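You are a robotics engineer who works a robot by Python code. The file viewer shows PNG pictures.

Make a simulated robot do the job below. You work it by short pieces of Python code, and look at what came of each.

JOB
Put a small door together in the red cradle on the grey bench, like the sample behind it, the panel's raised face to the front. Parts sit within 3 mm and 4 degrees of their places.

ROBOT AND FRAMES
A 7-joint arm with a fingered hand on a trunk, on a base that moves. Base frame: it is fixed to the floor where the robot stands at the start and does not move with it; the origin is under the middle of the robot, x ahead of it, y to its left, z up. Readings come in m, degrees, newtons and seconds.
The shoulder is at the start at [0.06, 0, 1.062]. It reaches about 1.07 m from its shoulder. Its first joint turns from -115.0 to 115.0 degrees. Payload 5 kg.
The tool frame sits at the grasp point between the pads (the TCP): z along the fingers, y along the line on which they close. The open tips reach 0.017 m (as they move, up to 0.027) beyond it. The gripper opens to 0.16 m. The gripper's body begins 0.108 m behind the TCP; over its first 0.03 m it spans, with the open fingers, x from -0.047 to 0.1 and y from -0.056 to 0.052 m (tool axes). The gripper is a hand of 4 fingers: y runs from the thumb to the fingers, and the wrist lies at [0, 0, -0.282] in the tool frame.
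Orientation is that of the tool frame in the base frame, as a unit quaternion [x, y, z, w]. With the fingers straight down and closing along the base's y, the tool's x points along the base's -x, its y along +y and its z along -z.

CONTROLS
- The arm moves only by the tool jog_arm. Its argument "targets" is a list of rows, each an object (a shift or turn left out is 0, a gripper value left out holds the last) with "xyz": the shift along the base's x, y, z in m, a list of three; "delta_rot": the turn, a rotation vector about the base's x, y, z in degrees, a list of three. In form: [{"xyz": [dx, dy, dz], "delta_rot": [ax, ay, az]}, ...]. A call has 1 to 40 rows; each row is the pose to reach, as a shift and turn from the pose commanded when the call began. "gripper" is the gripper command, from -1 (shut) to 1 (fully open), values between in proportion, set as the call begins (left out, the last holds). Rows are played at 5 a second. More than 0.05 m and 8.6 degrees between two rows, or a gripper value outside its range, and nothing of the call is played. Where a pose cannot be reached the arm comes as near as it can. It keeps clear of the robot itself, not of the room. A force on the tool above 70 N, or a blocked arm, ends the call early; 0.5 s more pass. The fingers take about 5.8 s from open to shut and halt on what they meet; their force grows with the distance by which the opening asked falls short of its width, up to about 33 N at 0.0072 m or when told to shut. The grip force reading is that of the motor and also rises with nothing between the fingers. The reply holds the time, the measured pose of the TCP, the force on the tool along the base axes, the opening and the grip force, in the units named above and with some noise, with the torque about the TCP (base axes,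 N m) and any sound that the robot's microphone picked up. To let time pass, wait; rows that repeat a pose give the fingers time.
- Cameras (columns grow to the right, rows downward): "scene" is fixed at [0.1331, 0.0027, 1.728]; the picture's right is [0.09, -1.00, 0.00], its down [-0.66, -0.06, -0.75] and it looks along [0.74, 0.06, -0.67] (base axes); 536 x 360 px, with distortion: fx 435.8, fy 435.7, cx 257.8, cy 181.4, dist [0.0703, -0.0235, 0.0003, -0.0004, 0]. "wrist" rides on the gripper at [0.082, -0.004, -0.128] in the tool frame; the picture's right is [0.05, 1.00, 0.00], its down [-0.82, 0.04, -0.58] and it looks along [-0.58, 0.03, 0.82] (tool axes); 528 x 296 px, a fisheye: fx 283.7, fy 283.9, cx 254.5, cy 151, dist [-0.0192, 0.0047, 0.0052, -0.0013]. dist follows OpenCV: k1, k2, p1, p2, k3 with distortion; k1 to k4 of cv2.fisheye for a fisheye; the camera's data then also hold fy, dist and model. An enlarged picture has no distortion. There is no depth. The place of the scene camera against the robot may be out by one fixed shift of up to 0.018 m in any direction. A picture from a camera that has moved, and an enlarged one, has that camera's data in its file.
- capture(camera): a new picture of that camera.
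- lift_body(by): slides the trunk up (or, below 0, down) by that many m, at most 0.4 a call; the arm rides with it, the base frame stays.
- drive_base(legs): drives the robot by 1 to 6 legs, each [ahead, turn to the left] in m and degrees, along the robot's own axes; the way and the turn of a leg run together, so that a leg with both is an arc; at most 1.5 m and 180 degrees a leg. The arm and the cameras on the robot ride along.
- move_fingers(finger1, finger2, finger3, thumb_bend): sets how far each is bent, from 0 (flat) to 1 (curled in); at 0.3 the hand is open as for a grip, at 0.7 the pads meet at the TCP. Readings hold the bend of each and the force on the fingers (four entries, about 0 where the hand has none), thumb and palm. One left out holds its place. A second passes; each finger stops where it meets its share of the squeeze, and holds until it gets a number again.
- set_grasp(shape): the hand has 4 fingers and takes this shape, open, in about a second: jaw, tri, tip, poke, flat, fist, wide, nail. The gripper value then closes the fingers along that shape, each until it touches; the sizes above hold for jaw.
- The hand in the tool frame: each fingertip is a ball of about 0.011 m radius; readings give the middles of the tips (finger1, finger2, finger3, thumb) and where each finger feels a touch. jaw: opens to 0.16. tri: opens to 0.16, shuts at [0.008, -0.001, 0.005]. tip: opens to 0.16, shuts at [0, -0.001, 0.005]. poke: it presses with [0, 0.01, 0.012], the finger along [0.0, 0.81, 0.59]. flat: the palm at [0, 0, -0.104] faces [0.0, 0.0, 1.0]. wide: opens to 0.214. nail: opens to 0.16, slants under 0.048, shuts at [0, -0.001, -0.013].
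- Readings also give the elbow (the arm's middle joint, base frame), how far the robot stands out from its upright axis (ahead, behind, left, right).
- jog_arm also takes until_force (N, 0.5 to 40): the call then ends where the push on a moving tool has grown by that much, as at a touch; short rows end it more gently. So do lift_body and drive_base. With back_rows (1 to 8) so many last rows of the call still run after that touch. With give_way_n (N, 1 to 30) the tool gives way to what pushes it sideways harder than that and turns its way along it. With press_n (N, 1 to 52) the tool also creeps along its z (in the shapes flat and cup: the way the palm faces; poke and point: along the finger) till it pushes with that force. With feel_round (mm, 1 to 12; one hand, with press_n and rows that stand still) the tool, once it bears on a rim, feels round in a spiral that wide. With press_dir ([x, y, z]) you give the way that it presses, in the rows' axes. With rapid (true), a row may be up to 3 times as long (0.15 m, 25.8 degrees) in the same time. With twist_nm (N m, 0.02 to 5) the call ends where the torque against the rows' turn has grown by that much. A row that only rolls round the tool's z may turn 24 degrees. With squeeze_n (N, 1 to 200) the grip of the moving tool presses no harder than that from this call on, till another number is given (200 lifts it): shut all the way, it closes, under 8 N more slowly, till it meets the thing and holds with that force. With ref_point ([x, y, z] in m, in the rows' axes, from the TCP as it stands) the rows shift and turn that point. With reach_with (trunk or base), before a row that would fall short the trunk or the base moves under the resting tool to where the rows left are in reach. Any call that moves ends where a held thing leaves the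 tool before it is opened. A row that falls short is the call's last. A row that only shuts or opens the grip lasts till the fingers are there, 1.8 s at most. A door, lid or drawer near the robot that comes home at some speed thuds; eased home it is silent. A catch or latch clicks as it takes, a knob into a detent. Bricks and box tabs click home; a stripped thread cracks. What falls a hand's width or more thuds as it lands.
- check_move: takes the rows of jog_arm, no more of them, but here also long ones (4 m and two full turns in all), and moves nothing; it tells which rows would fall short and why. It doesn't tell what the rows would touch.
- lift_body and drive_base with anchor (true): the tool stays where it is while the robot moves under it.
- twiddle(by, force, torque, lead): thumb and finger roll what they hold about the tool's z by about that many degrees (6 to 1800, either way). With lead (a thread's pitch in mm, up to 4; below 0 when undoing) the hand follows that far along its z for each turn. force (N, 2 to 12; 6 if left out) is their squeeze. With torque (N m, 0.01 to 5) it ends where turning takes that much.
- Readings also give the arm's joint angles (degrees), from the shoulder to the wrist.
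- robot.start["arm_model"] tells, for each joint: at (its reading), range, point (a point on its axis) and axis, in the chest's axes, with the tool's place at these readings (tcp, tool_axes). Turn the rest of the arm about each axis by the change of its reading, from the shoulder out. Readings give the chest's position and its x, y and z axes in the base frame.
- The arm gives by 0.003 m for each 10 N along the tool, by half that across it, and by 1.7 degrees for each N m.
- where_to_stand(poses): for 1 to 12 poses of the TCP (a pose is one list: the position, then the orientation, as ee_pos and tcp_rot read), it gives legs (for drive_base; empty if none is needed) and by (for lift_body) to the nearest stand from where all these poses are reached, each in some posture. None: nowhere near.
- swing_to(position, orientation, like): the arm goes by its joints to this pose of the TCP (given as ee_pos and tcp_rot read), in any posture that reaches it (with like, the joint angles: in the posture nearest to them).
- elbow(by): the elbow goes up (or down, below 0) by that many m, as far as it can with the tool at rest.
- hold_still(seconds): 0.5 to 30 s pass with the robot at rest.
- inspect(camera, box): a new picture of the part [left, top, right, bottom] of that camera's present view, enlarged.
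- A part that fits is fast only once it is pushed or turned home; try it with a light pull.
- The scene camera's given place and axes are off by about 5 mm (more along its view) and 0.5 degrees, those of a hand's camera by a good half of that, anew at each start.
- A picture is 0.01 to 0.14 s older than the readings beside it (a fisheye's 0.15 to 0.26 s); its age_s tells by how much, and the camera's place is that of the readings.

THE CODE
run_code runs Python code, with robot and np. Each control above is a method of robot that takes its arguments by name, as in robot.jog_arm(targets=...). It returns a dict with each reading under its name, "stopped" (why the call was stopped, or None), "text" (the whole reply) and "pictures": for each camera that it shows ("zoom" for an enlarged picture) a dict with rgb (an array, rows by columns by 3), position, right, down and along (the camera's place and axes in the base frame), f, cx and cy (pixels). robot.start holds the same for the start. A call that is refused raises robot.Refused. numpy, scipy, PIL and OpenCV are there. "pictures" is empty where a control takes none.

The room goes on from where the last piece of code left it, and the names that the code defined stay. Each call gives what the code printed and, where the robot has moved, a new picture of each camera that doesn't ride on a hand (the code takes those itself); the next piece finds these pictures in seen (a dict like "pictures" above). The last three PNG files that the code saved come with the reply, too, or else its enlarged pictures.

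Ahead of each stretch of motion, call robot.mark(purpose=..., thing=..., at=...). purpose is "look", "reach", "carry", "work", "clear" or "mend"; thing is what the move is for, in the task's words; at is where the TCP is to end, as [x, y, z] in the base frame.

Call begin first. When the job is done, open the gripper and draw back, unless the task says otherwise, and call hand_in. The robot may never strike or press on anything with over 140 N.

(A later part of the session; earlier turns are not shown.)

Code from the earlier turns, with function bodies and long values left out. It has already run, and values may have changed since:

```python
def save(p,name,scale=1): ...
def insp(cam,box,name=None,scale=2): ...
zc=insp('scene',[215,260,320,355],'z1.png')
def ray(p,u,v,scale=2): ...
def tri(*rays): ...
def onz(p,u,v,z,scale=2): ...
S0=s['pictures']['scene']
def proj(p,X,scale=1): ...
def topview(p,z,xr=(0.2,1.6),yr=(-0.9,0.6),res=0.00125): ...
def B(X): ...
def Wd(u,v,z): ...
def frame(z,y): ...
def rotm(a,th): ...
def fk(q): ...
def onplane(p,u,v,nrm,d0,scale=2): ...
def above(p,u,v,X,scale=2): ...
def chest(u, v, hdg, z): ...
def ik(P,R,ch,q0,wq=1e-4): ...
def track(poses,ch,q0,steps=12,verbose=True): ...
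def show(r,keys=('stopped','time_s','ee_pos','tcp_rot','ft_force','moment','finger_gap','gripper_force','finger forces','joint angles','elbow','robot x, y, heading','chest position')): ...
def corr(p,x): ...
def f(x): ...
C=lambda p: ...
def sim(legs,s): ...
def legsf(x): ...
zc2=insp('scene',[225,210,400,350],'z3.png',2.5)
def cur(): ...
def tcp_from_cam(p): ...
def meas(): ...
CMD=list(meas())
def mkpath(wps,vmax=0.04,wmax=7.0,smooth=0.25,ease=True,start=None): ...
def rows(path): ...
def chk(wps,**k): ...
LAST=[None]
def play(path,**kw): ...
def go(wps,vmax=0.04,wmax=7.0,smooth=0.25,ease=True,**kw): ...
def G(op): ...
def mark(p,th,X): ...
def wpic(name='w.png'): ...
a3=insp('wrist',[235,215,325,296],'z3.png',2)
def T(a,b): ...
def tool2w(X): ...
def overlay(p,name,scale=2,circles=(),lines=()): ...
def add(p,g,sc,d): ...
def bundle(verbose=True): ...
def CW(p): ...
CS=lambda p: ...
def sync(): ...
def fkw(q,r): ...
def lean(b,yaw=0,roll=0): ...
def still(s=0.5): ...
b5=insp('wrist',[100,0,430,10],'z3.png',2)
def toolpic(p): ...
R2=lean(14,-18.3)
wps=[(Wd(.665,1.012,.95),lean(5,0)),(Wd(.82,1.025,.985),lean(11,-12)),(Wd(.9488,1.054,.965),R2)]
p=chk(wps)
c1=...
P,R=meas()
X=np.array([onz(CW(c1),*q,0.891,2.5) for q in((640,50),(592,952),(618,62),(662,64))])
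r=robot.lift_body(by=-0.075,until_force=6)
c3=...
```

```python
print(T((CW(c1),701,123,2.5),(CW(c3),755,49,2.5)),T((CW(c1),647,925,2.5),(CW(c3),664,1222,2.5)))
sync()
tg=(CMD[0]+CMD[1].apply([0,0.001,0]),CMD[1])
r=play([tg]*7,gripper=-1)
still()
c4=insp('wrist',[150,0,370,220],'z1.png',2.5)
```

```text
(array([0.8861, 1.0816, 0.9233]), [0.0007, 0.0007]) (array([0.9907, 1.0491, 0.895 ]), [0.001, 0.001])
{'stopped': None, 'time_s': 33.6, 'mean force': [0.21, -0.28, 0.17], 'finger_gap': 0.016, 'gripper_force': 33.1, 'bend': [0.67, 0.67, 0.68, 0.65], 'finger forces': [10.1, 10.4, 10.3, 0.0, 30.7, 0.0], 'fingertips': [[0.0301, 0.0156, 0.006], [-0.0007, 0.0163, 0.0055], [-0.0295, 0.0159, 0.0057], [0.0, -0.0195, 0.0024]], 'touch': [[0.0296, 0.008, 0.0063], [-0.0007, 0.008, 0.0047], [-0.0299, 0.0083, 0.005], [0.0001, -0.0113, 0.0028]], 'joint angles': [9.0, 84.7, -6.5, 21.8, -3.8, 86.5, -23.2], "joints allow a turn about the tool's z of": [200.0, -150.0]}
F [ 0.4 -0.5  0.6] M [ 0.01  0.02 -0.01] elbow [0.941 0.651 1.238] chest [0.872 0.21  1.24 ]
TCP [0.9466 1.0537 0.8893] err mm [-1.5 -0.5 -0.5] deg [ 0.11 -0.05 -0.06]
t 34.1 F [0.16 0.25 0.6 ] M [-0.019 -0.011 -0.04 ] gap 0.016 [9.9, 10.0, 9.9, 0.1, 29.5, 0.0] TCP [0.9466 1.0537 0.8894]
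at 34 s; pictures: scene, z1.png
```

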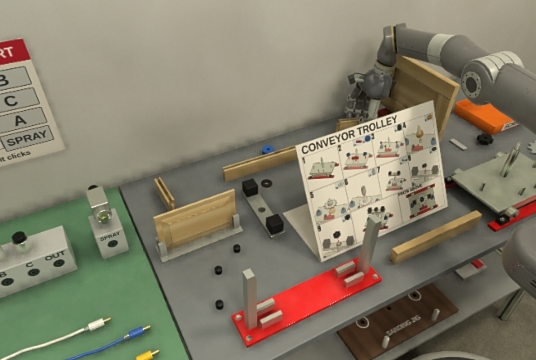

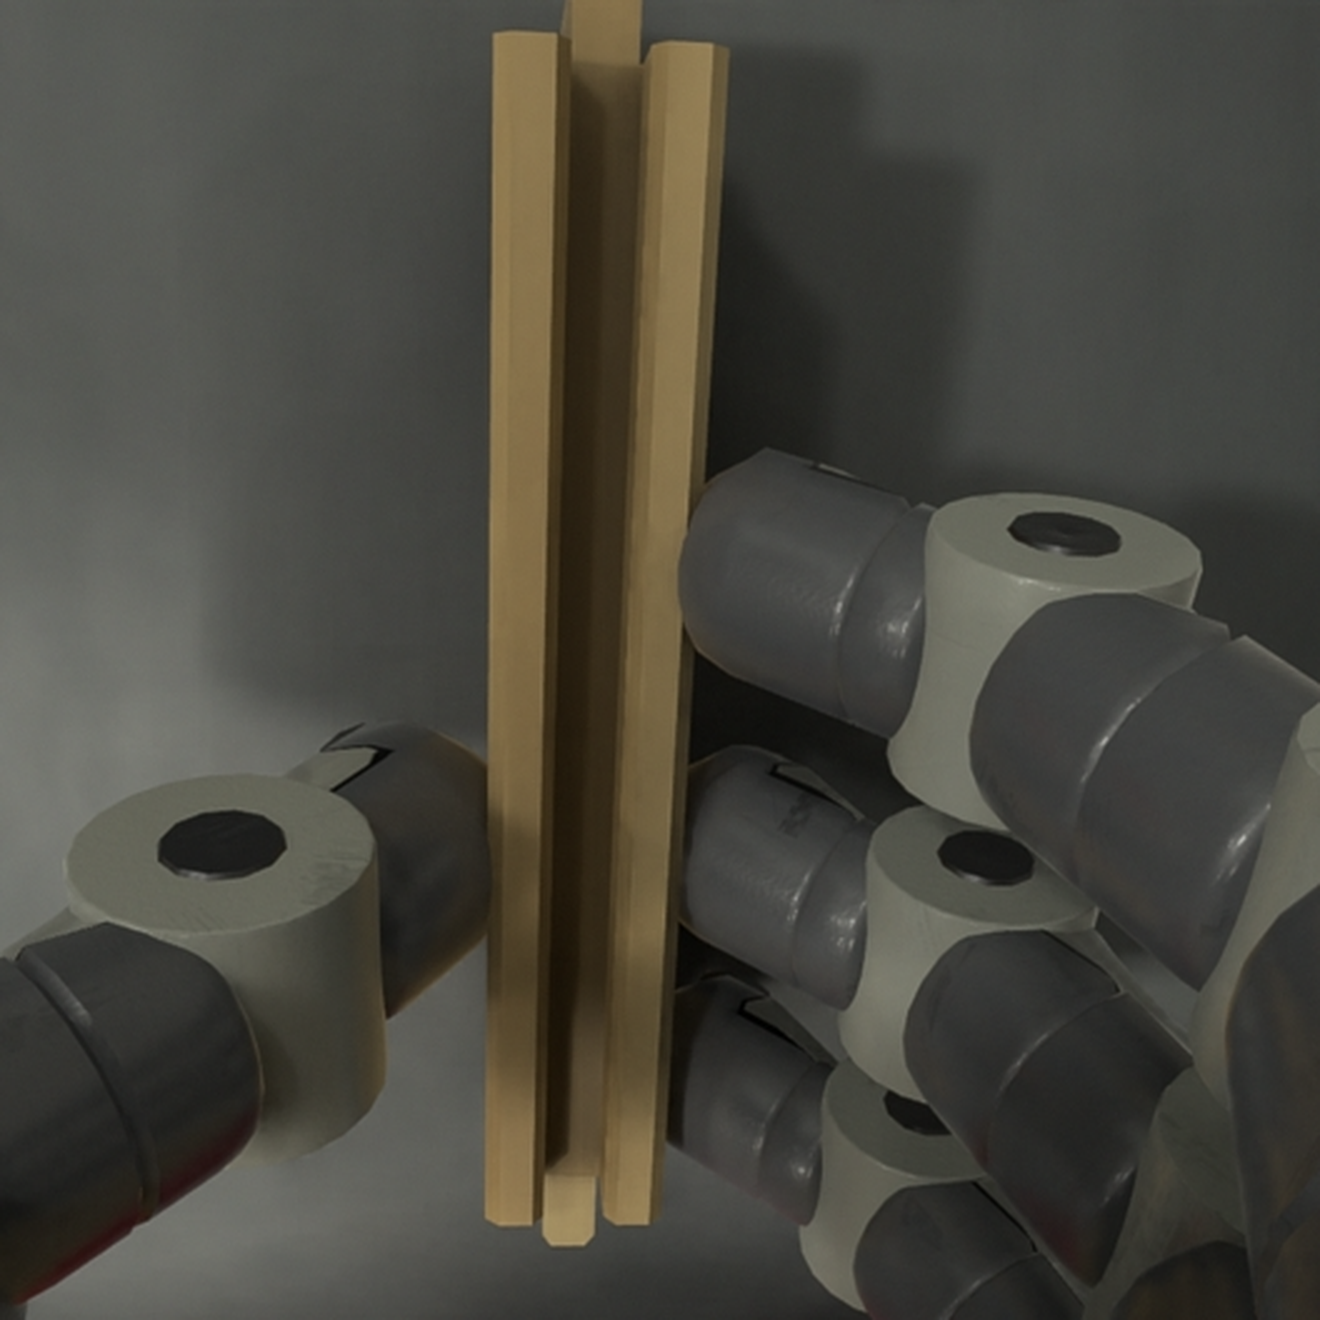

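```python
from scipy.spatial import cKDTree
def boxpts(u0,u1,v0,v1,z0,z1,s=0.005):
    g=[np.linspace(a,b,max(2,int((b-a)/s)+1)) for a,b in((u0,u1),(v0,v1),(z0,z1))]
    return np.stack(np.meshgrid(*g),-1).reshape(-1,3)
plugs=[B(onz(CS(zc2),*q,0.866,2.5)) for q in((75,606),(67,388),(185,250))];print(plugs)
print('spray',B(onz(CS(S0),322,625,0.86,2.5)),'cubes',B(onz(CS(zc2),405,195,0.86,2.5)),B(onz(CS(zc2),497,160,0.86,2.5)))
ENV={'sign':np.array([[u,0.629+0.152*s_,0.86+0.262*s_] for u in np.linspace(.511,.934,85) for s_ in np.linspace(0,1,60)]),
'sample':boxpts(1.075,1.098,.828,1.11,.86,1.098),'postL':boxpts(.271,.291,.547,.567,.86,1.05),'postR':boxpts(.571,.591,.547,.567,.86,1.05),
'panel':boxpts(.172,.381,.825,.84,.86,.995),'cubes':boxpts(.447,.483,.755,.95,.86,.905),'plugs':np.concatenate([boxpts(p[0]-.009,p[0]+.009,p[1]-.009,p[1]+.009,.86,.874) for p in plugs]),'spray':boxpts(.04,.12,.88,1.0,.86,1.0)}
TREE={k:cKDTree(v) for k,v in ENV.items()}
def handsph(op=0.044):
    s=[];d=(op-0.044)/2
    for x in(-.03,0,.03):
        s+=[(x,.033+d,.007,.012),(x,.051+.8*d,-.018,.014),(x,.057+.6*d,-.038,.013),(x,.063+.4*d,-.057,.016),(x,.05,-.085,.015),(x,.035,-.12,.02)]
    s+=[(0,-.035-d,.004,.013),(0,-.046-.8*d,-.024,.016),(0,-.066-.4*d,-.058,.018),(0,-.052,-.085,.017),(0,-.035,-.125,.025)]
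    s+=[(0,0,-.14,.052),(0,0,-.185,.036),(0,0,-.225,.043),(0,0,-.255,.048),(0,0,-.282,.056),(-.055,0,-.132,.016),(-.055,0,-.155,.016),(.092,0,-.14,.021)]
    return np.array(s)
def clear(path,op=0.044,ch=None,q=None,skip=()):
    r=LAST[0]
    if ch is None: ch=(np.array(r['chest position']),np.array(r['chest axes']).T)
    q=np.array(r['joint angles'] if q is None else q,float);H=handsph(op);out={};we=0
    for i,(P,R) in enumerate(path):
        q,e=ik(P,R.as_matrix(),ch,q);we=max(we,e);J=fk(q)[2]@ch[1].T+ch[0]
        Cn=np.r_[P+R.apply(H[:,:3]),np.linspace(J[4],J[5],6),np.linspace(J[3],J[4],3),np.linspace(J[2],J[3],5)];Rd=np.r_[H[:,3],[.052]*6,[.075,.07,.06],[.065]*5];Cb=B(Cn)
        ds={k:T_.query(Cb)[0]-Rd for k,T_ in TREE.items() if k not in skip};ds['wall']=1.151-Cb[:,1]-Rd;ds['bench']=Cb[:,2]-.858-Rd
        for k,d in ds.items():
            if k not in out or d.min()<out[k][0]: out[k]=(round(float(d.min()),3),i,int(d.argmin()))
    print('ikerr %.3f'%we,q.round(0),{k:v for k,v in out.items() if v[0]<0.06});return q
ch2=chest(.656,.205,18,1.27);qq=[0,50,0,90,0,50,0]
for yaw,u,v in((-60,.40,.68),(-90,.405,.68),(-45,.385,.675),(-30,.36,.67)):
    print(yaw);q=clear([(Wd(u,v,1.1),lean(14,yaw)),(Wd(u,v,.889),lean(14,yaw)),(Wd(u,v,.893),lean(30,yaw))],ch=ch2,q=qq)
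for b in(28,32,36):
    print('place R',b);clear([(Wd(.5,.556,1.15),lean(-30)),(Wd(.538,.556,.99),lean(b-90))],ch=ch2,q=q)
    print('place L',b);clear([(Wd(.35,.6,1.15),lean(0,-90)),(Wd(.35,.556,1.15),lean(-30,-150)),(Wd(.324,.556,.99),lean(b-90,-180))],ch=ch2,q=q)
```

```text
[array([0.2405, 0.6342, 0.866 ]), array([0.2757, 0.7218, 0.866 ]), array([0.3438, 0.7613, 0.866 ])]
spray [0.1011 0.8913 0.86  ] cubes [0.4369 0.7503 0.86  ] [0.4793 0.7492 0.86  ]
-60
ikerr 0.000 [ -8.  43.   4. 136.  11. -33.  93.] {'sign': (0.013, 2, 3), 'cubes': (0.019, 1, 13), 'plugs': (0.057, 1, 12), 'bench': (0.002, 2, 0)}
-90
ikerr 0.000 [-46.  47. -24. 133.  22. -20. 128.] {'sign': (0.028, 2, 15), 'cubes': (0.033, 1, 12), 'bench': (0.002, 2, 0)}
-45
ikerr 0.000 [  9.  44.  17. 135.   5. -29.  74.] {'sign': (0.028, 2, 3), 'postL': (0.059, 1, 20), 'cubes': (0.038, 1, 13), 'plugs': (0.037, 1, 12), 'bench': (0.002, 2, 0)}
-30
ikerr 0.000 [ 21.  48.  28. 131.   2. -20.  51.] {'sign': (0.05, 2, 5), 'postL': (0.044, 1, 20), 'cubes': (0.046, 2, 3), 'plugs': (0.029, 1, 12), 'bench': (0.002, 2, 0)}
place R 28
ikerr 0.000 [-20.  50.  13. 116. -72.  95.  59.] {'postL': (0.016, 1, 26), 'postR': (0.013, 1, 0)}
place L 28
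ikerr 0.000 [ 15.  45.   9. 141.  86.  67.  64.] {'postL': (0.015, 2, 0), 'postR': (0.016, 2, 26)}
place R 32
ikerr 0.000 [-18.  48.  14. 118. -71.  91.  60.] {'postL': (0.033, 1, 26), 'postR': (0.013, 1, 0)}
place L 32
ikerr 0.000 [ 11.  42.   7. 142.  88.  63.  68.] {'postL': (0.015, 2, 0), 'postR': (0.033, 2, 26)}
place R 36
ikerr 0.000 [-16.  45.  16. 121. -70.  86.  61.] {'postL': (0.051, 1, 26), 'postR': (0.012, 1, 0)}
place L 36
ikerr 0.000 [  8.  39.   6. 142.  90.  59.  72.] {'postL': (0.014, 2, 0), 'postR': (0.051, 2, 26)}
at 34 s; pictures: none, as the robot has not moved
```

```python
sync();GR2=list(CMD)
SP=Wd(.36,.67,.889)
wps=[(CMD[0]+Wd(-.005,-.006,.05),CMD[1]),(Wd(.91,1.01,1.08),CMD[1]),(Wd(.85,.93,1.22),lean(14,-28)),(Wd(.67,.74,1.23),lean(14,-44.7))]
p=chk(wps);clear(p,0.016)
print(np.array([B(P) for P,R in p]).round(3).T)
mark('carry','right stile of the door',SP)
r=play(p);still()
c5=insp('wrist',[150,0,370,220],'z1.png',2.5)
c6=insp('wrist',[0,0,200,150],'z2.png',2)
```

```text
20 rows every row is in reach
fingertips at the last pose, as now bent (base frame): [[1.008, -0.139, 1.233], [1.002, -0.167, 1.226], [0.996, -0.196, 1.218], [0.967, -0.16, 1.229]]
ikerr 0.000 [-26.   5.  -6. 108.  -9.  64.  43.] {'sample': (0.026, 0, 29), 'wall': (0.023, 0, 15), 'bench': (0.01, 0, 0)}
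[[0.946 0.944 0.941 0.935 0.927 0.918 0.908 0.896 0.883 0.869 0.852 0.831 0.807 0.78  0.752 0.725 0.701 0.684 0.674 0.67 ]
 [1.053 1.051 1.047 1.04  1.031 1.02  1.006 0.991 0.974 0.955 0.935 0.911 0.885 0.856 0.827 0.798 0.773 0.755 0.744 0.74 ]
 [0.894 0.909 0.932 0.965 1.003 1.04  1.076 1.11  1.143 1.173 1.196 1.213 1.222 1.224 1.225 1.227 1.228 1.229 1.23  1.23 ]]
{'stopped': None, 'time_s': 38.5, 'finger_gap': 0.0156, 'gripper_force': 33.0, 'bend': [0.67, 0.67, 0.68, 0.65], 'finger forces': [9.9, 10.0, 10.2, 0.0, 30.1, 0.1], 'fingertips': [[0.0301, 0.0156, 0.006], [-0.0007, 0.0163, 0.0055], [-0.0295, 0.0159, 0.0057], [0.0, -0.0195, 0.0024]], 'touch': [[0.0304, 0.0084, 0.007], [0.0, 0.0085, 0.0067], [-0.0305, 0.0084, 0.0045], [-0.0006, -0.0111, 0.0041]], 'joint angles': [-26.4, 5.0, -6.7, 108.0, -9.4, 64.3, 43.0], "joints allow a turn about the tool's z of": [130.0, -210.0]}
F [ 0.9  1.2 -1.8] M [-0.02  0.01  0.02] elbow [0.843 0.335 1.62 ] chest [0.871 0.21  1.24 ]
TCP [0.6717 0.7395 1.2298] err mm [ 1.7 -0.5 -0.2] deg [-0.17 -0.03 -0.16]
t 39.0 F [-0.52 -0.62 -0.6 ] M [-0.028 -0.006  0.04 ] gap 0.0157 [10.9, 10.0, 10.2, 0.0, 31.0, 0.0] TCP [0.6718 0.7394 1.2298]
at 39 s; pictures: scene, z1.png, z2.png
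```

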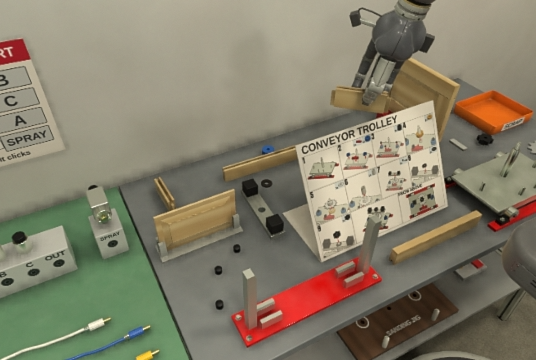

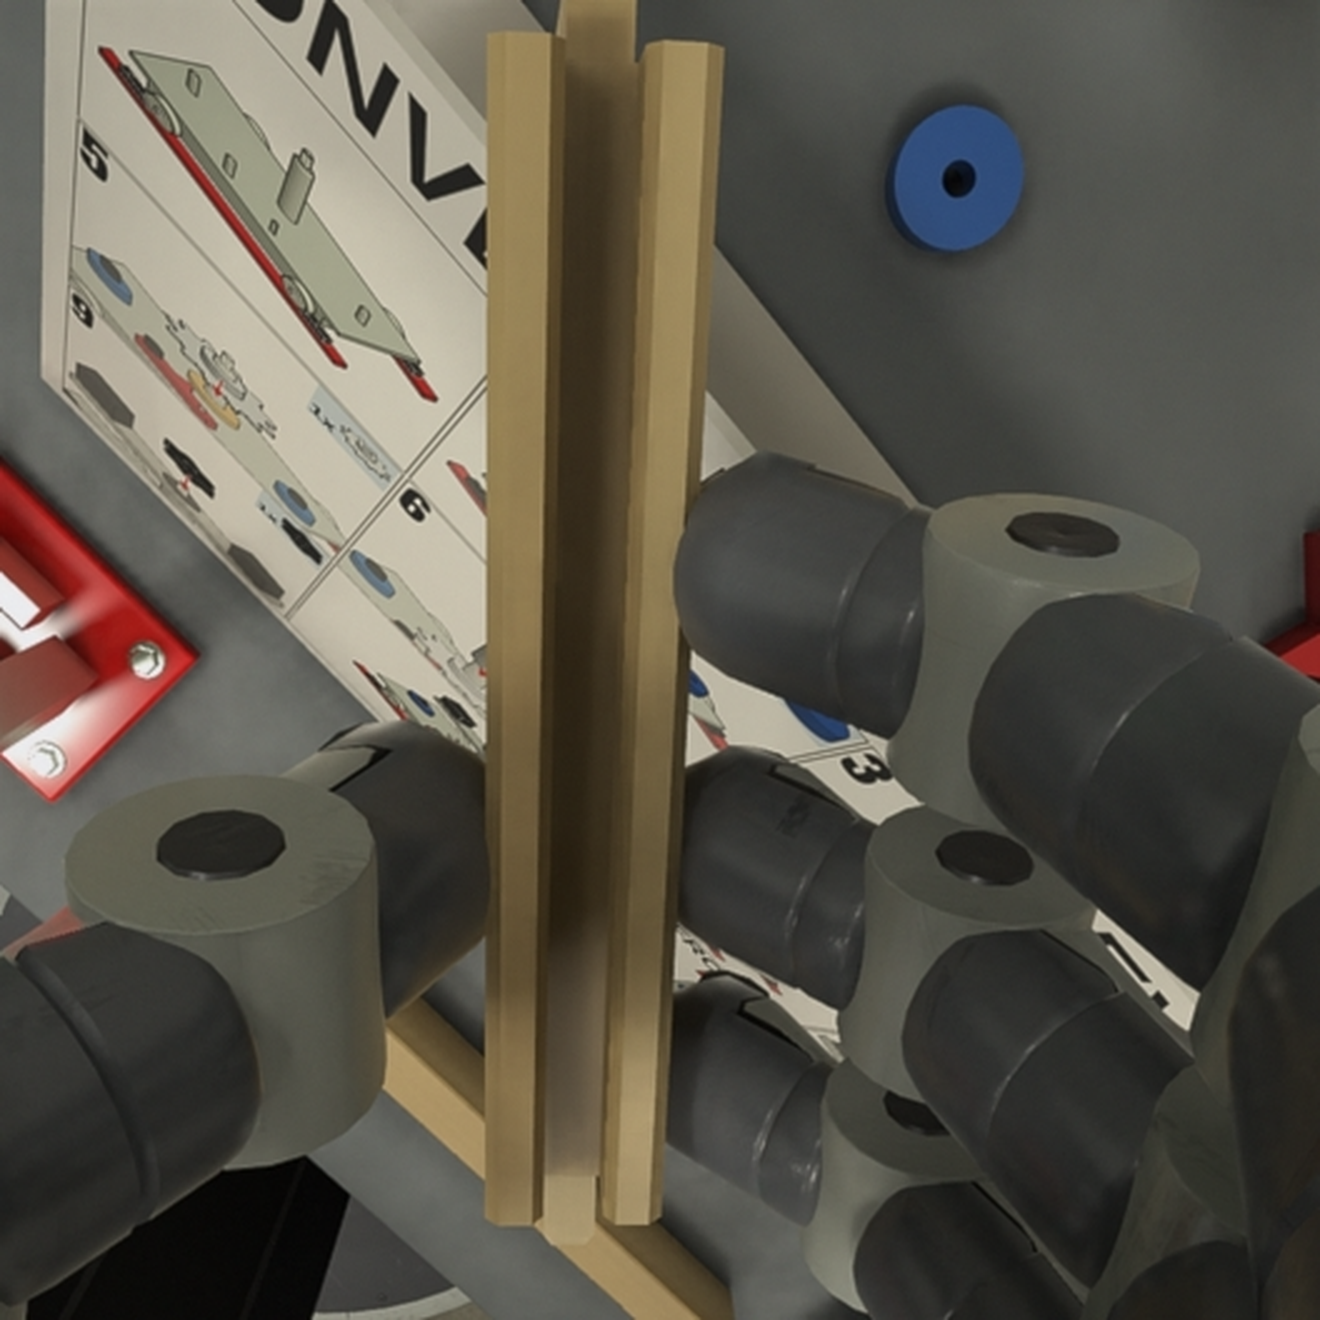

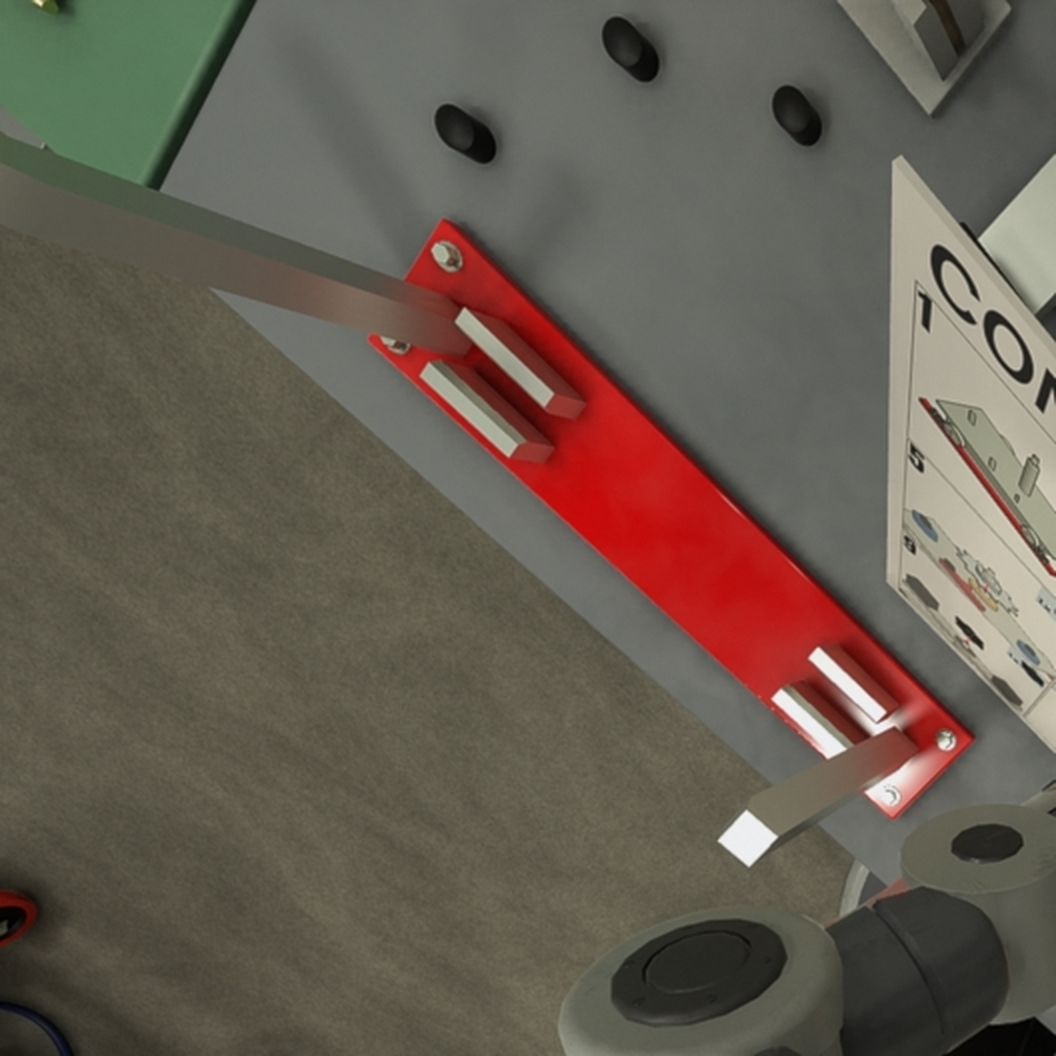

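```python
fl=[B(onz(CW(c6),*q,0.0)) for q in((38,912),(75,1055),(0,1000))];print(fl)
legs=[[-0.27,-55.],[0.,70.],[0.235,0.]];print(sim(legs[:1],(.871,.21,89.7)),sim(legs,(.871,.21,89.7)))
if min(np.hypot(f_[0]-.75,f_[1]+.02) for f_ in fl)>0.5:
    r=robot.drive_base(legs=legs);print(r['text']);print(B(r['chest position']));still();sync()
    W6=wpic();d1=insp('wrist',[0,60,220,296],'z1.png',2)
```

```text
[array([-0.3587, -1.2146,  0.    ]), array([-0.1896, -1.4864,  0.    ]), array([-0.3346, -1.4626,  0.    ])]
[ 0.7499 -0.0198 34.7   ] [  0.6902   0.2075 104.7   ]
time_s: 46.7
ee_pos: [0.7666, 0.0559, 1.2319]
tcp_rot: [0.687, 0.716, 0.084, -0.087]
ft_force: [0.4, -0.5, -1.0]
moment: [0.0, -0.06, 0.03]
finger_gap: 0.0151
gripper_force: 33.3
shape: jaw
bend: [0.68, 0.68, 0.68, 0.65]
finger forces: [9.5, 10.2, 9.6, 0.0, 29.1, 0.1]
fingertips: [[0.03, 0.0148, 0.0059], [0.0004, 0.015, 0.0064], [-0.0303, 0.0151, 0.0054], [-0.0006, -0.0213, 0.0036]]
touch: [[0.03, 0.0086, 0.0049], [-0.0013, 0.0087, 0.004], [-0.0296, 0.0064, 0.0059], [0.001, -0.0105, 0.005]]
joint angles: [-26.3, 4.9, -6.6, 108.0, -9.4, 64.2, 42.6]
elbow: [0.6202, -0.359, 1.6205]
trunk travel left (down, up): [-0.848, 0.142]
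robot x, y, heading: [0.5502, -0.465, 46.7]
stands out: [0.601, 0.302, 0.345, 0.345]
chest position: [0.5494, -0.4689, 1.239]
chest axes: [[0.6857, 0.7279, 0.0002], [-0.7279, 0.6857, -0.0002], [-0.0002, 0.0, 1.0]]
[0.6914 0.209  1.239 ]
t 47.2 F [-0.21 -0.7   0.1 ] M [-0.028 -0.006  0.01 ] gap 0.0151 [9.5, 10.2, 9.5, 0.0, 29.2, 0.0] TCP [0.3642 0.6743 1.2327]
at 47 s; pictures: scene, w.png, z1.png
```

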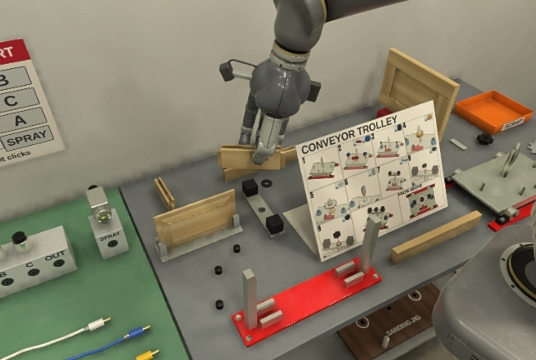

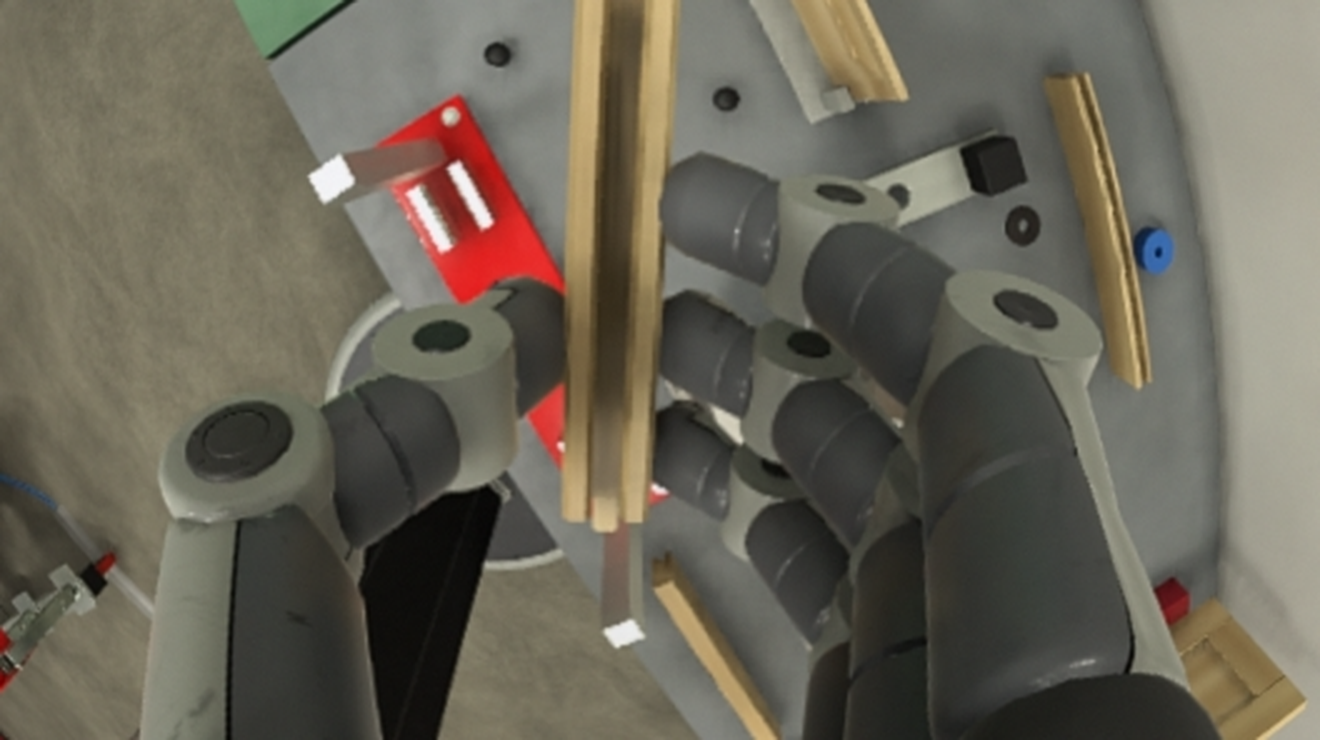

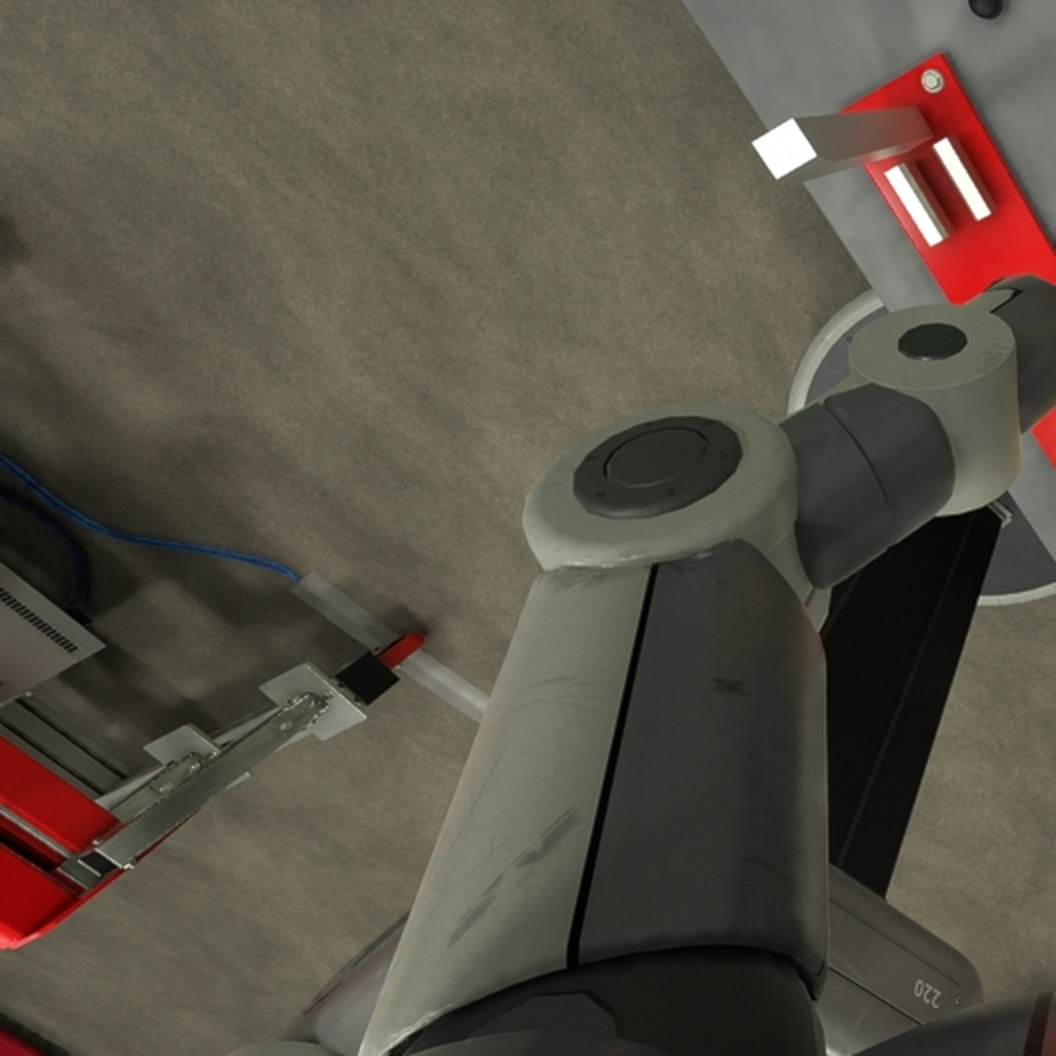

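```python
d2=insp('wrist',[115,25,215,115],'z1.png',2.5)
d3=insp('wrist',[150,0,370,220],'z2.png',2.5)
d4=insp('wrist',[380,20,490,165],'z3.png',2.5)
```

```text
at 47 s; pictures: z1.png, z2.png, z3.png
```

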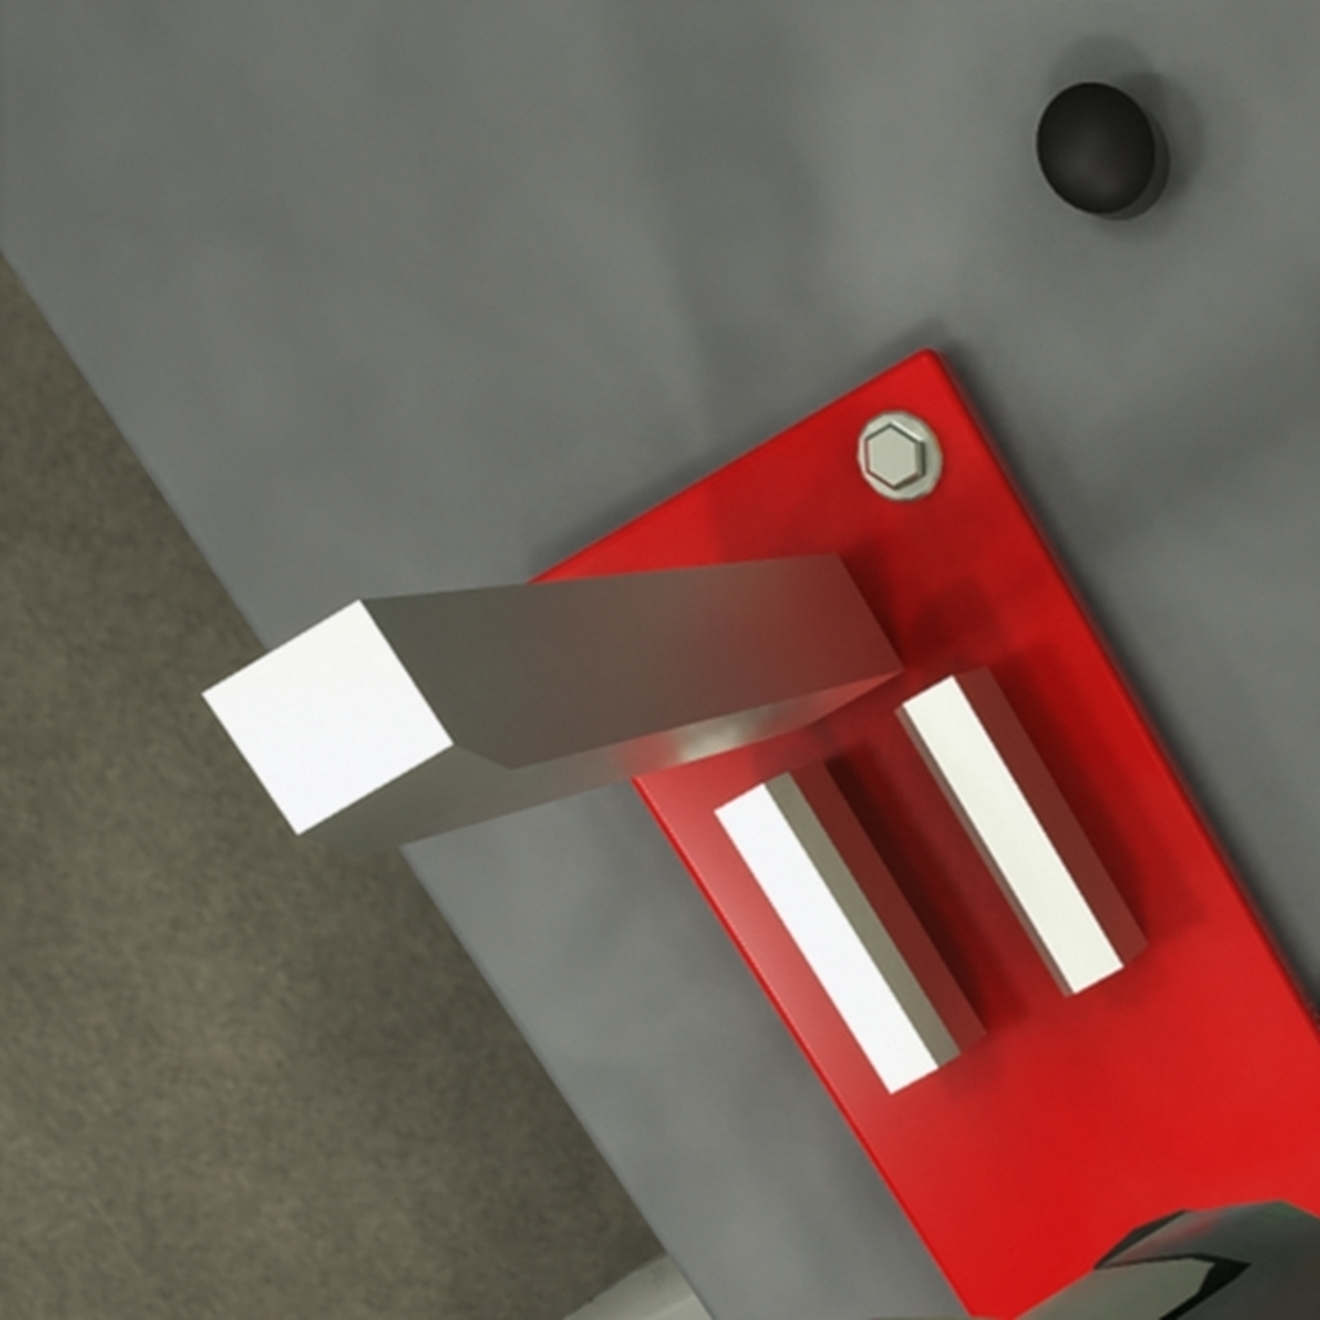

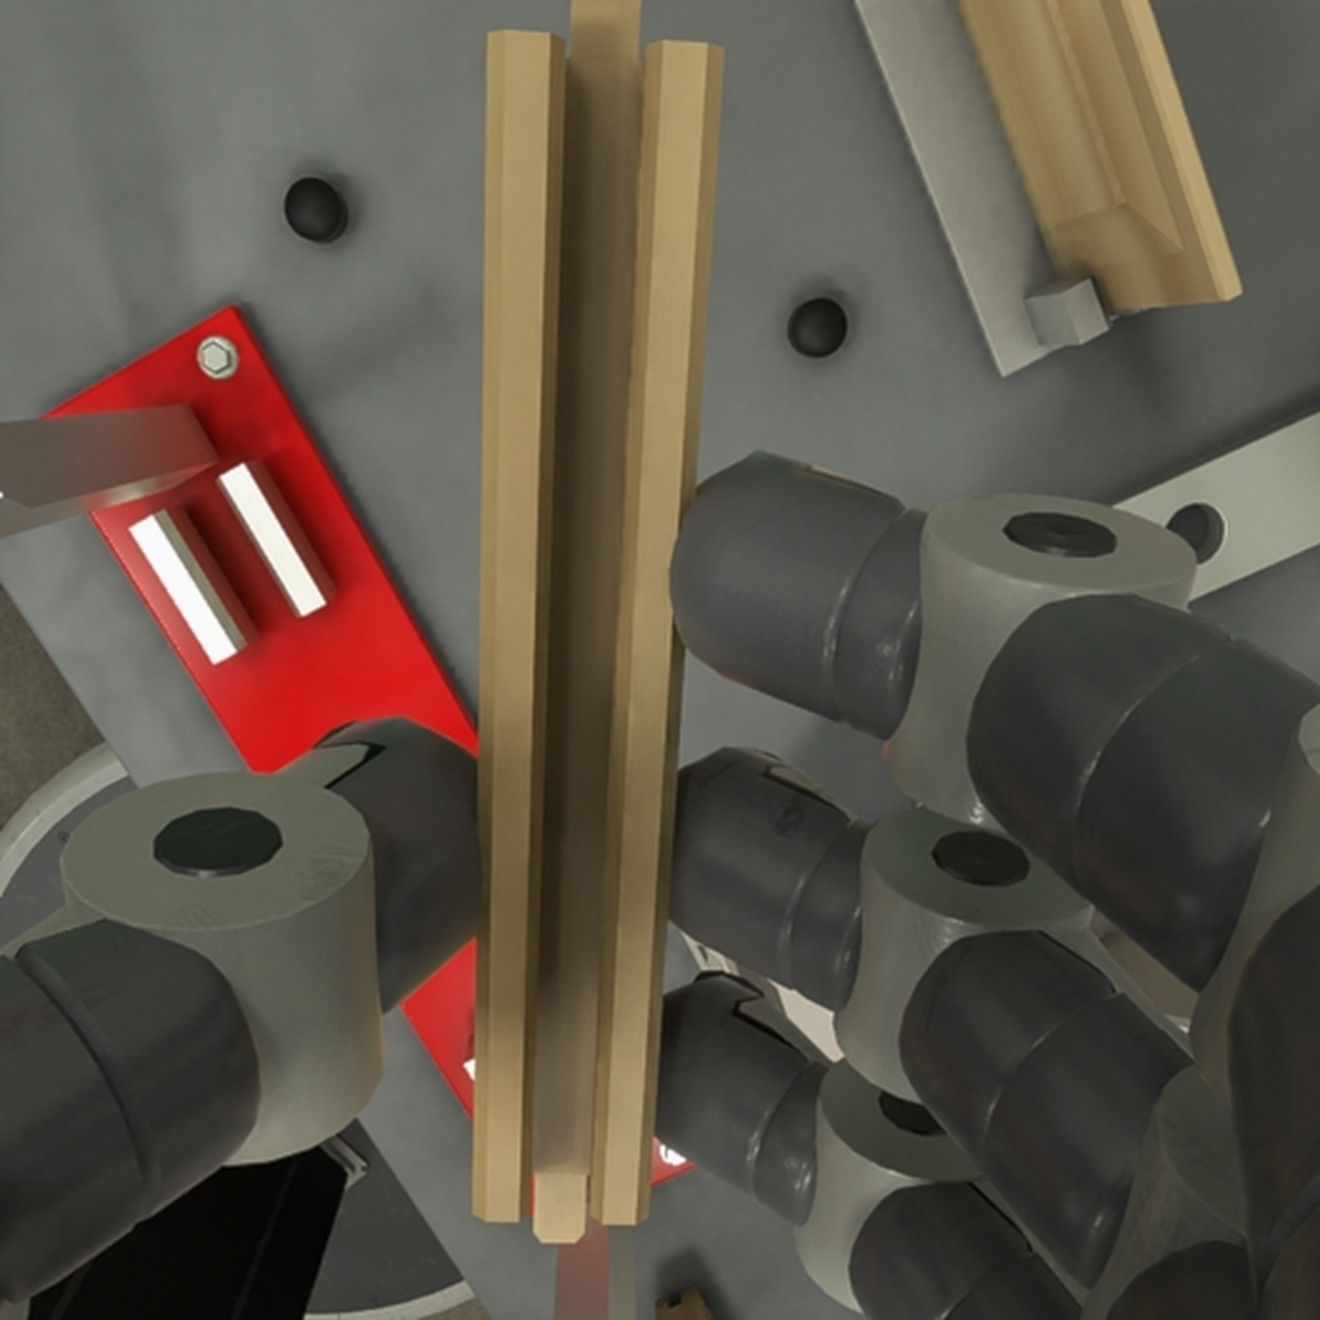

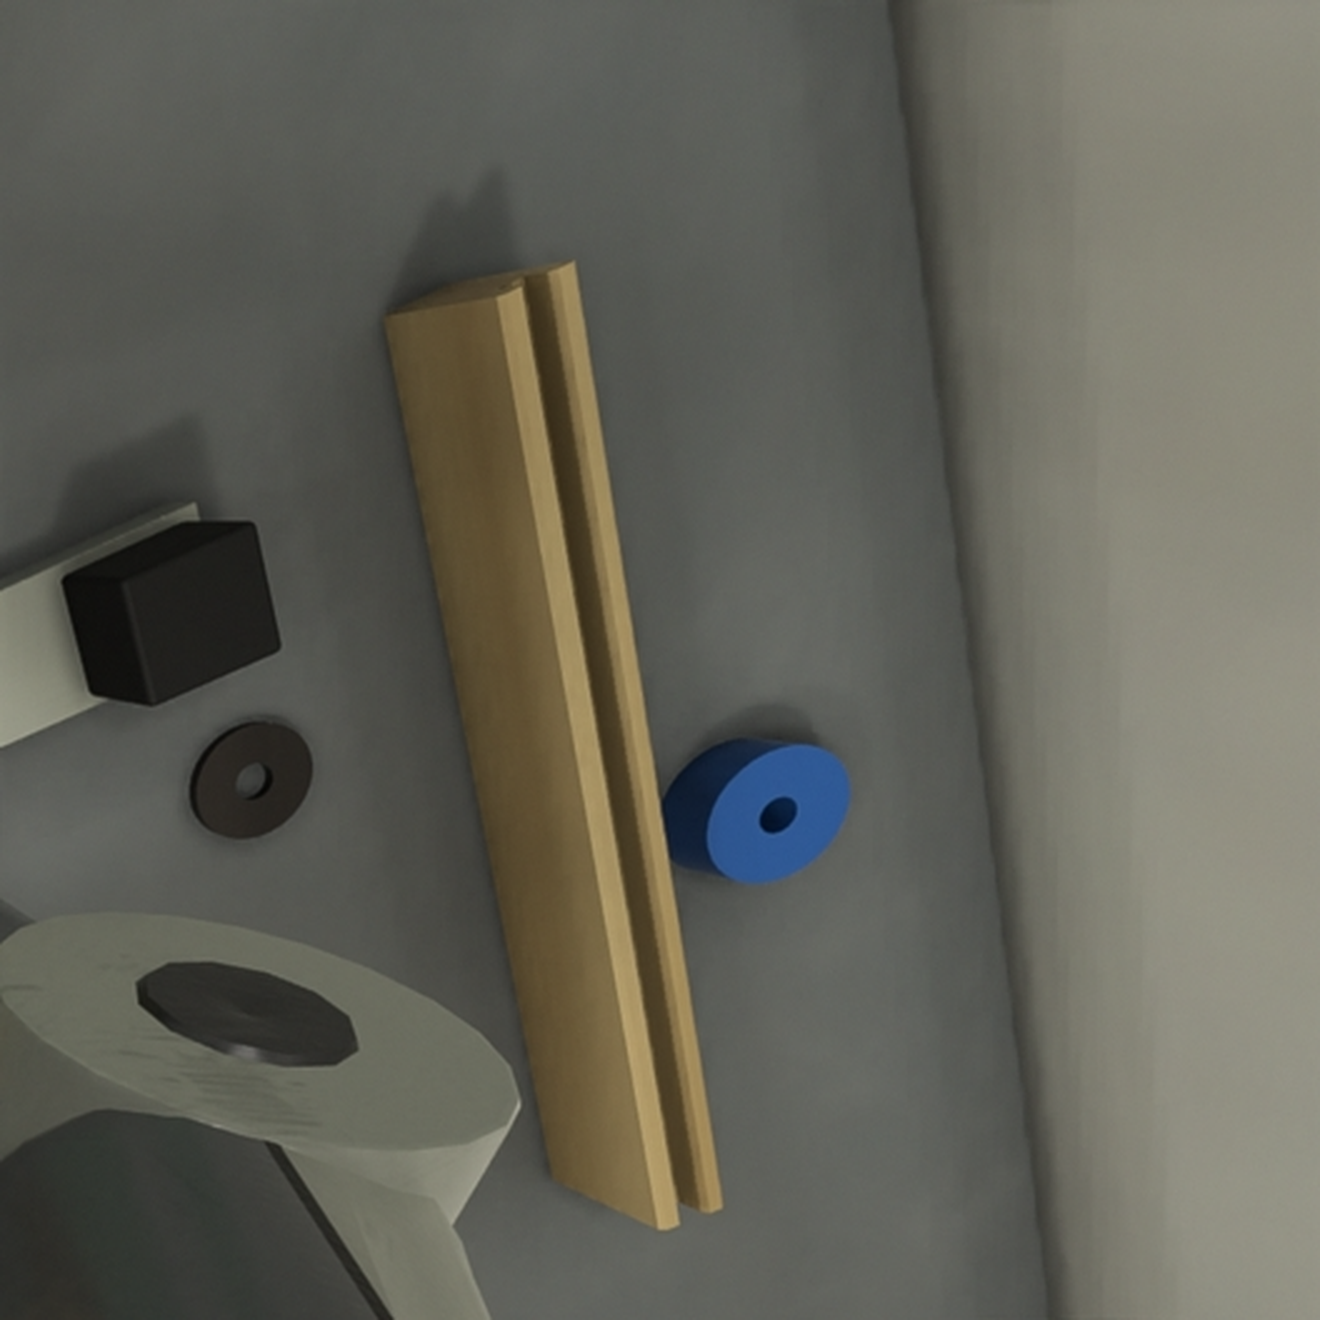

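```python
add(d2,2,2.5,{'L jawF top outer':(715,810),'L jawF top inner':(891,1093),'L jawB top back outer':(952,676),'L jawB top back inner':(1123,966),'L bolt back':(892,456),'L post top fi':(299,833),'L post top bo':(360,600)})
add(zc,'s',2,{'L bolt back':(314,429),'L post top fi':(438,121),'L post top bo':(345,87)})
add(d3,2,2.5,{'rack':(1004,376)});add(d4,2,2.5,{'blue':(778,815),'washer':(254,781)})
add(c6,1,2,{'L jawF top outer':(420,376),'L jawF top inner':(508,458),'L jawB top back outer':(466,309),'L jawB top back inner':(554,393),'R jawF top inner':(772,696),'R jawB top back inner':(820,646),'R post top fi':(718,841),'R sign':(886,582)})
add(c5,1,2.5,{'blue2':(959,178),'R bolt':(43,759)})
add(c1,1,2.5,{'S2 btl':(701,123),'S2 btr':(647,925)});add(c3,1,2.5,{'S2 btl':(755,49),'S2 btr':(664,1222)});add(b5,1,2,{'blue':(815,741),'washer':(159,220)})
XB,PTS=bundle()
print('A',B(onz(CW(d4),386,318,.858,2.5)),B(onz(CW(d4),552,1178,.858,2.5)))
RS=lean(14,-30)
p=chk([(Wd(.36,.67,.905),RS)]);clear(p,0.016)
```

```text
x [ -2.2   4.6  11.7   2.9  -1.   -0.2 -10.5  -0.7  -5.    4.    3.    1.7  -2.4   0.4  -0.8  -0.5  -2.4   0.5]
sd [0.6 0.5 2.7 0.5 0.8 1.1 1.6 2.  3.5 1.9 1.8 1.5 0.8 0.6 1.1 0.5 0.6 1.2]
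rms mm 0.556801201195729
A bot [0.5062 0.9981 0.8479] [0.3 0.6 0.7]
A bte [0.7853 1.0162 0.8885] [1.2 0.4 0.3]
L bolt [0.2637 0.5315 0.8605] [0.2 0.3 0.1]
L bolt back [0.2634 0.585  0.8608] [0.1 0.2]
L jawB base inner [0.3466 0.5682 0.8571] [0.1 0.1]
L jawB base outer [0.2964 0.5686 0.8564] [0.1 0.1]
L jawB top back inner [0.3464 0.5805 0.88  ] [0.1 0.1 0.2 0.1 0.2]
L jawB top back outer [0.2967 0.5803 0.8798] [0.2 0.3 0.2 0.4]
L jawF base inner [0.3465 0.5366 0.857 ] [0.2 0.3]
L jawF base outer [0.2964 0.5371 0.8556] [0. 0.]
L jawF top inner [0.3465 0.5365 0.8808] [0.2 0.1 0.2 0.1 0.3]
L jawF top outer [0.2967 0.5365 0.8804] [0.  0.2 0.4 0.3 0.2]
L plate front top [0.2526 0.5192 0.8565] [0.1 0.1]
L post base front inner [0.2908 0.549  0.8562] [0.2 0.3 0.3]
L post base front outer [0.2711 0.5484 0.8568] [0.1 0.1 0.3]
L post top bo [0.271  0.5685 1.0382] [0. 0.]
L post top fi [0.287  0.5485 1.0381] [0.  0.1]
R B bot front [0.6668 0.5431 0.848 ] [0.1 0.1]
R B top back [0.6685 0.5619 0.8894] [0.1 0.1]
R B top front [0.6672 0.5428 0.8909] [0.1 0.1]
R bolt [0.5989 0.532  0.8599] [0.2 0.6 0.4 1.1 1.1]
R jawB base inner [0.5161 0.5696 0.8558] [0.1 0.2]
R jawB top back inner [0.5163 0.5815 0.879 ] [0.3 0.1 0.7 0.2]
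R jawB top back outer [0.5656 0.5806 0.8812] [0.1 0.1 0.1]
R jawF base inner [0.516  0.5374 0.8565] [0.2 0.3]
R jawF base outer [0.5648 0.5361 0.8586] [0.2 0.3]
R jawF top inner [0.5161 0.5376 0.8797] [0.6 0.4 0.3 1.2]
R jawF top outer [0.5657 0.5369 0.8809] [0.1 0.  0.3]
R post base back inner [0.5711 0.5685 0.8591] [0.1 0.1]
R post base front outer [0.591  0.5483 0.8584] [0.1 0.4 1.1]
R post top fi [0.5758 0.5496 1.0377] [0.4 0.3 0.4 0.5]
R sign [0.512  0.629  0.8519] [0.7 0.5 0.8 1.2 0.7]
S2 btl [0.88   1.0842 0.8882] [1.8 0.3 1.1 0.7 1.4 0.8]
S2 btr [0.9849 1.0492 0.8885] [2.2 0.6 0.2 1.3 1.5 0.7]
S2 fbl [0.8745 1.0678 0.8434] [0.3 0.1]
S2 fbr [0.9784 1.033  0.8434] [0.2 0.1]
blue [0.6081 1.0793 0.864 ] [0.3 0.4 0.9 0.4 1.7 0.7 0.7 0.5]
blue2 [0.6682 0.8894 0.8605] [1.  0.1 0.5]
hole [0.464  0.8522 0.8593] [0.2 0.4 0.5]
rack [0.3878 0.8147 0.8501] [0.1 0.  0.1]
red hole [0.8548 0.9203 0.8606] [1.3 0.8 0.3]
sign br [0.9324 0.6299 0.8515] [0.4 0.7 0.5]
sign foot [0.5123 0.8203 0.8501] [0.2 0.2 0.2]
sign tl [0.5112 0.7764 1.1135] [0.1 0.1]
sign tr [0.9318 0.7808 1.1102] [0.7 0.5 0.7 0.5]
washer [0.5341 0.9529 0.8489] [0.5 0.9 0.7 0.5 0.3 0.4]
A [0.4248 1.0126 0.858 ] [0.6971 1.004  0.858 ]
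11 rows every row is in reach
fingertips at the last pose, as now bent (base frame): [[0.774, 0.089, 0.905], [0.775, 0.06, 0.898], [0.776, 0.031, 0.891], [0.739, 0.058, 0.9]]
ikerr 0.000 [-17.  37.   4. 121.  17.  12.  42.] {'postL': (0.049, 9, 20), 'plugs': (0.048, 10, 12), 'bench': (0.021, 10, 0)}
at 47 s; pictures: scene
```

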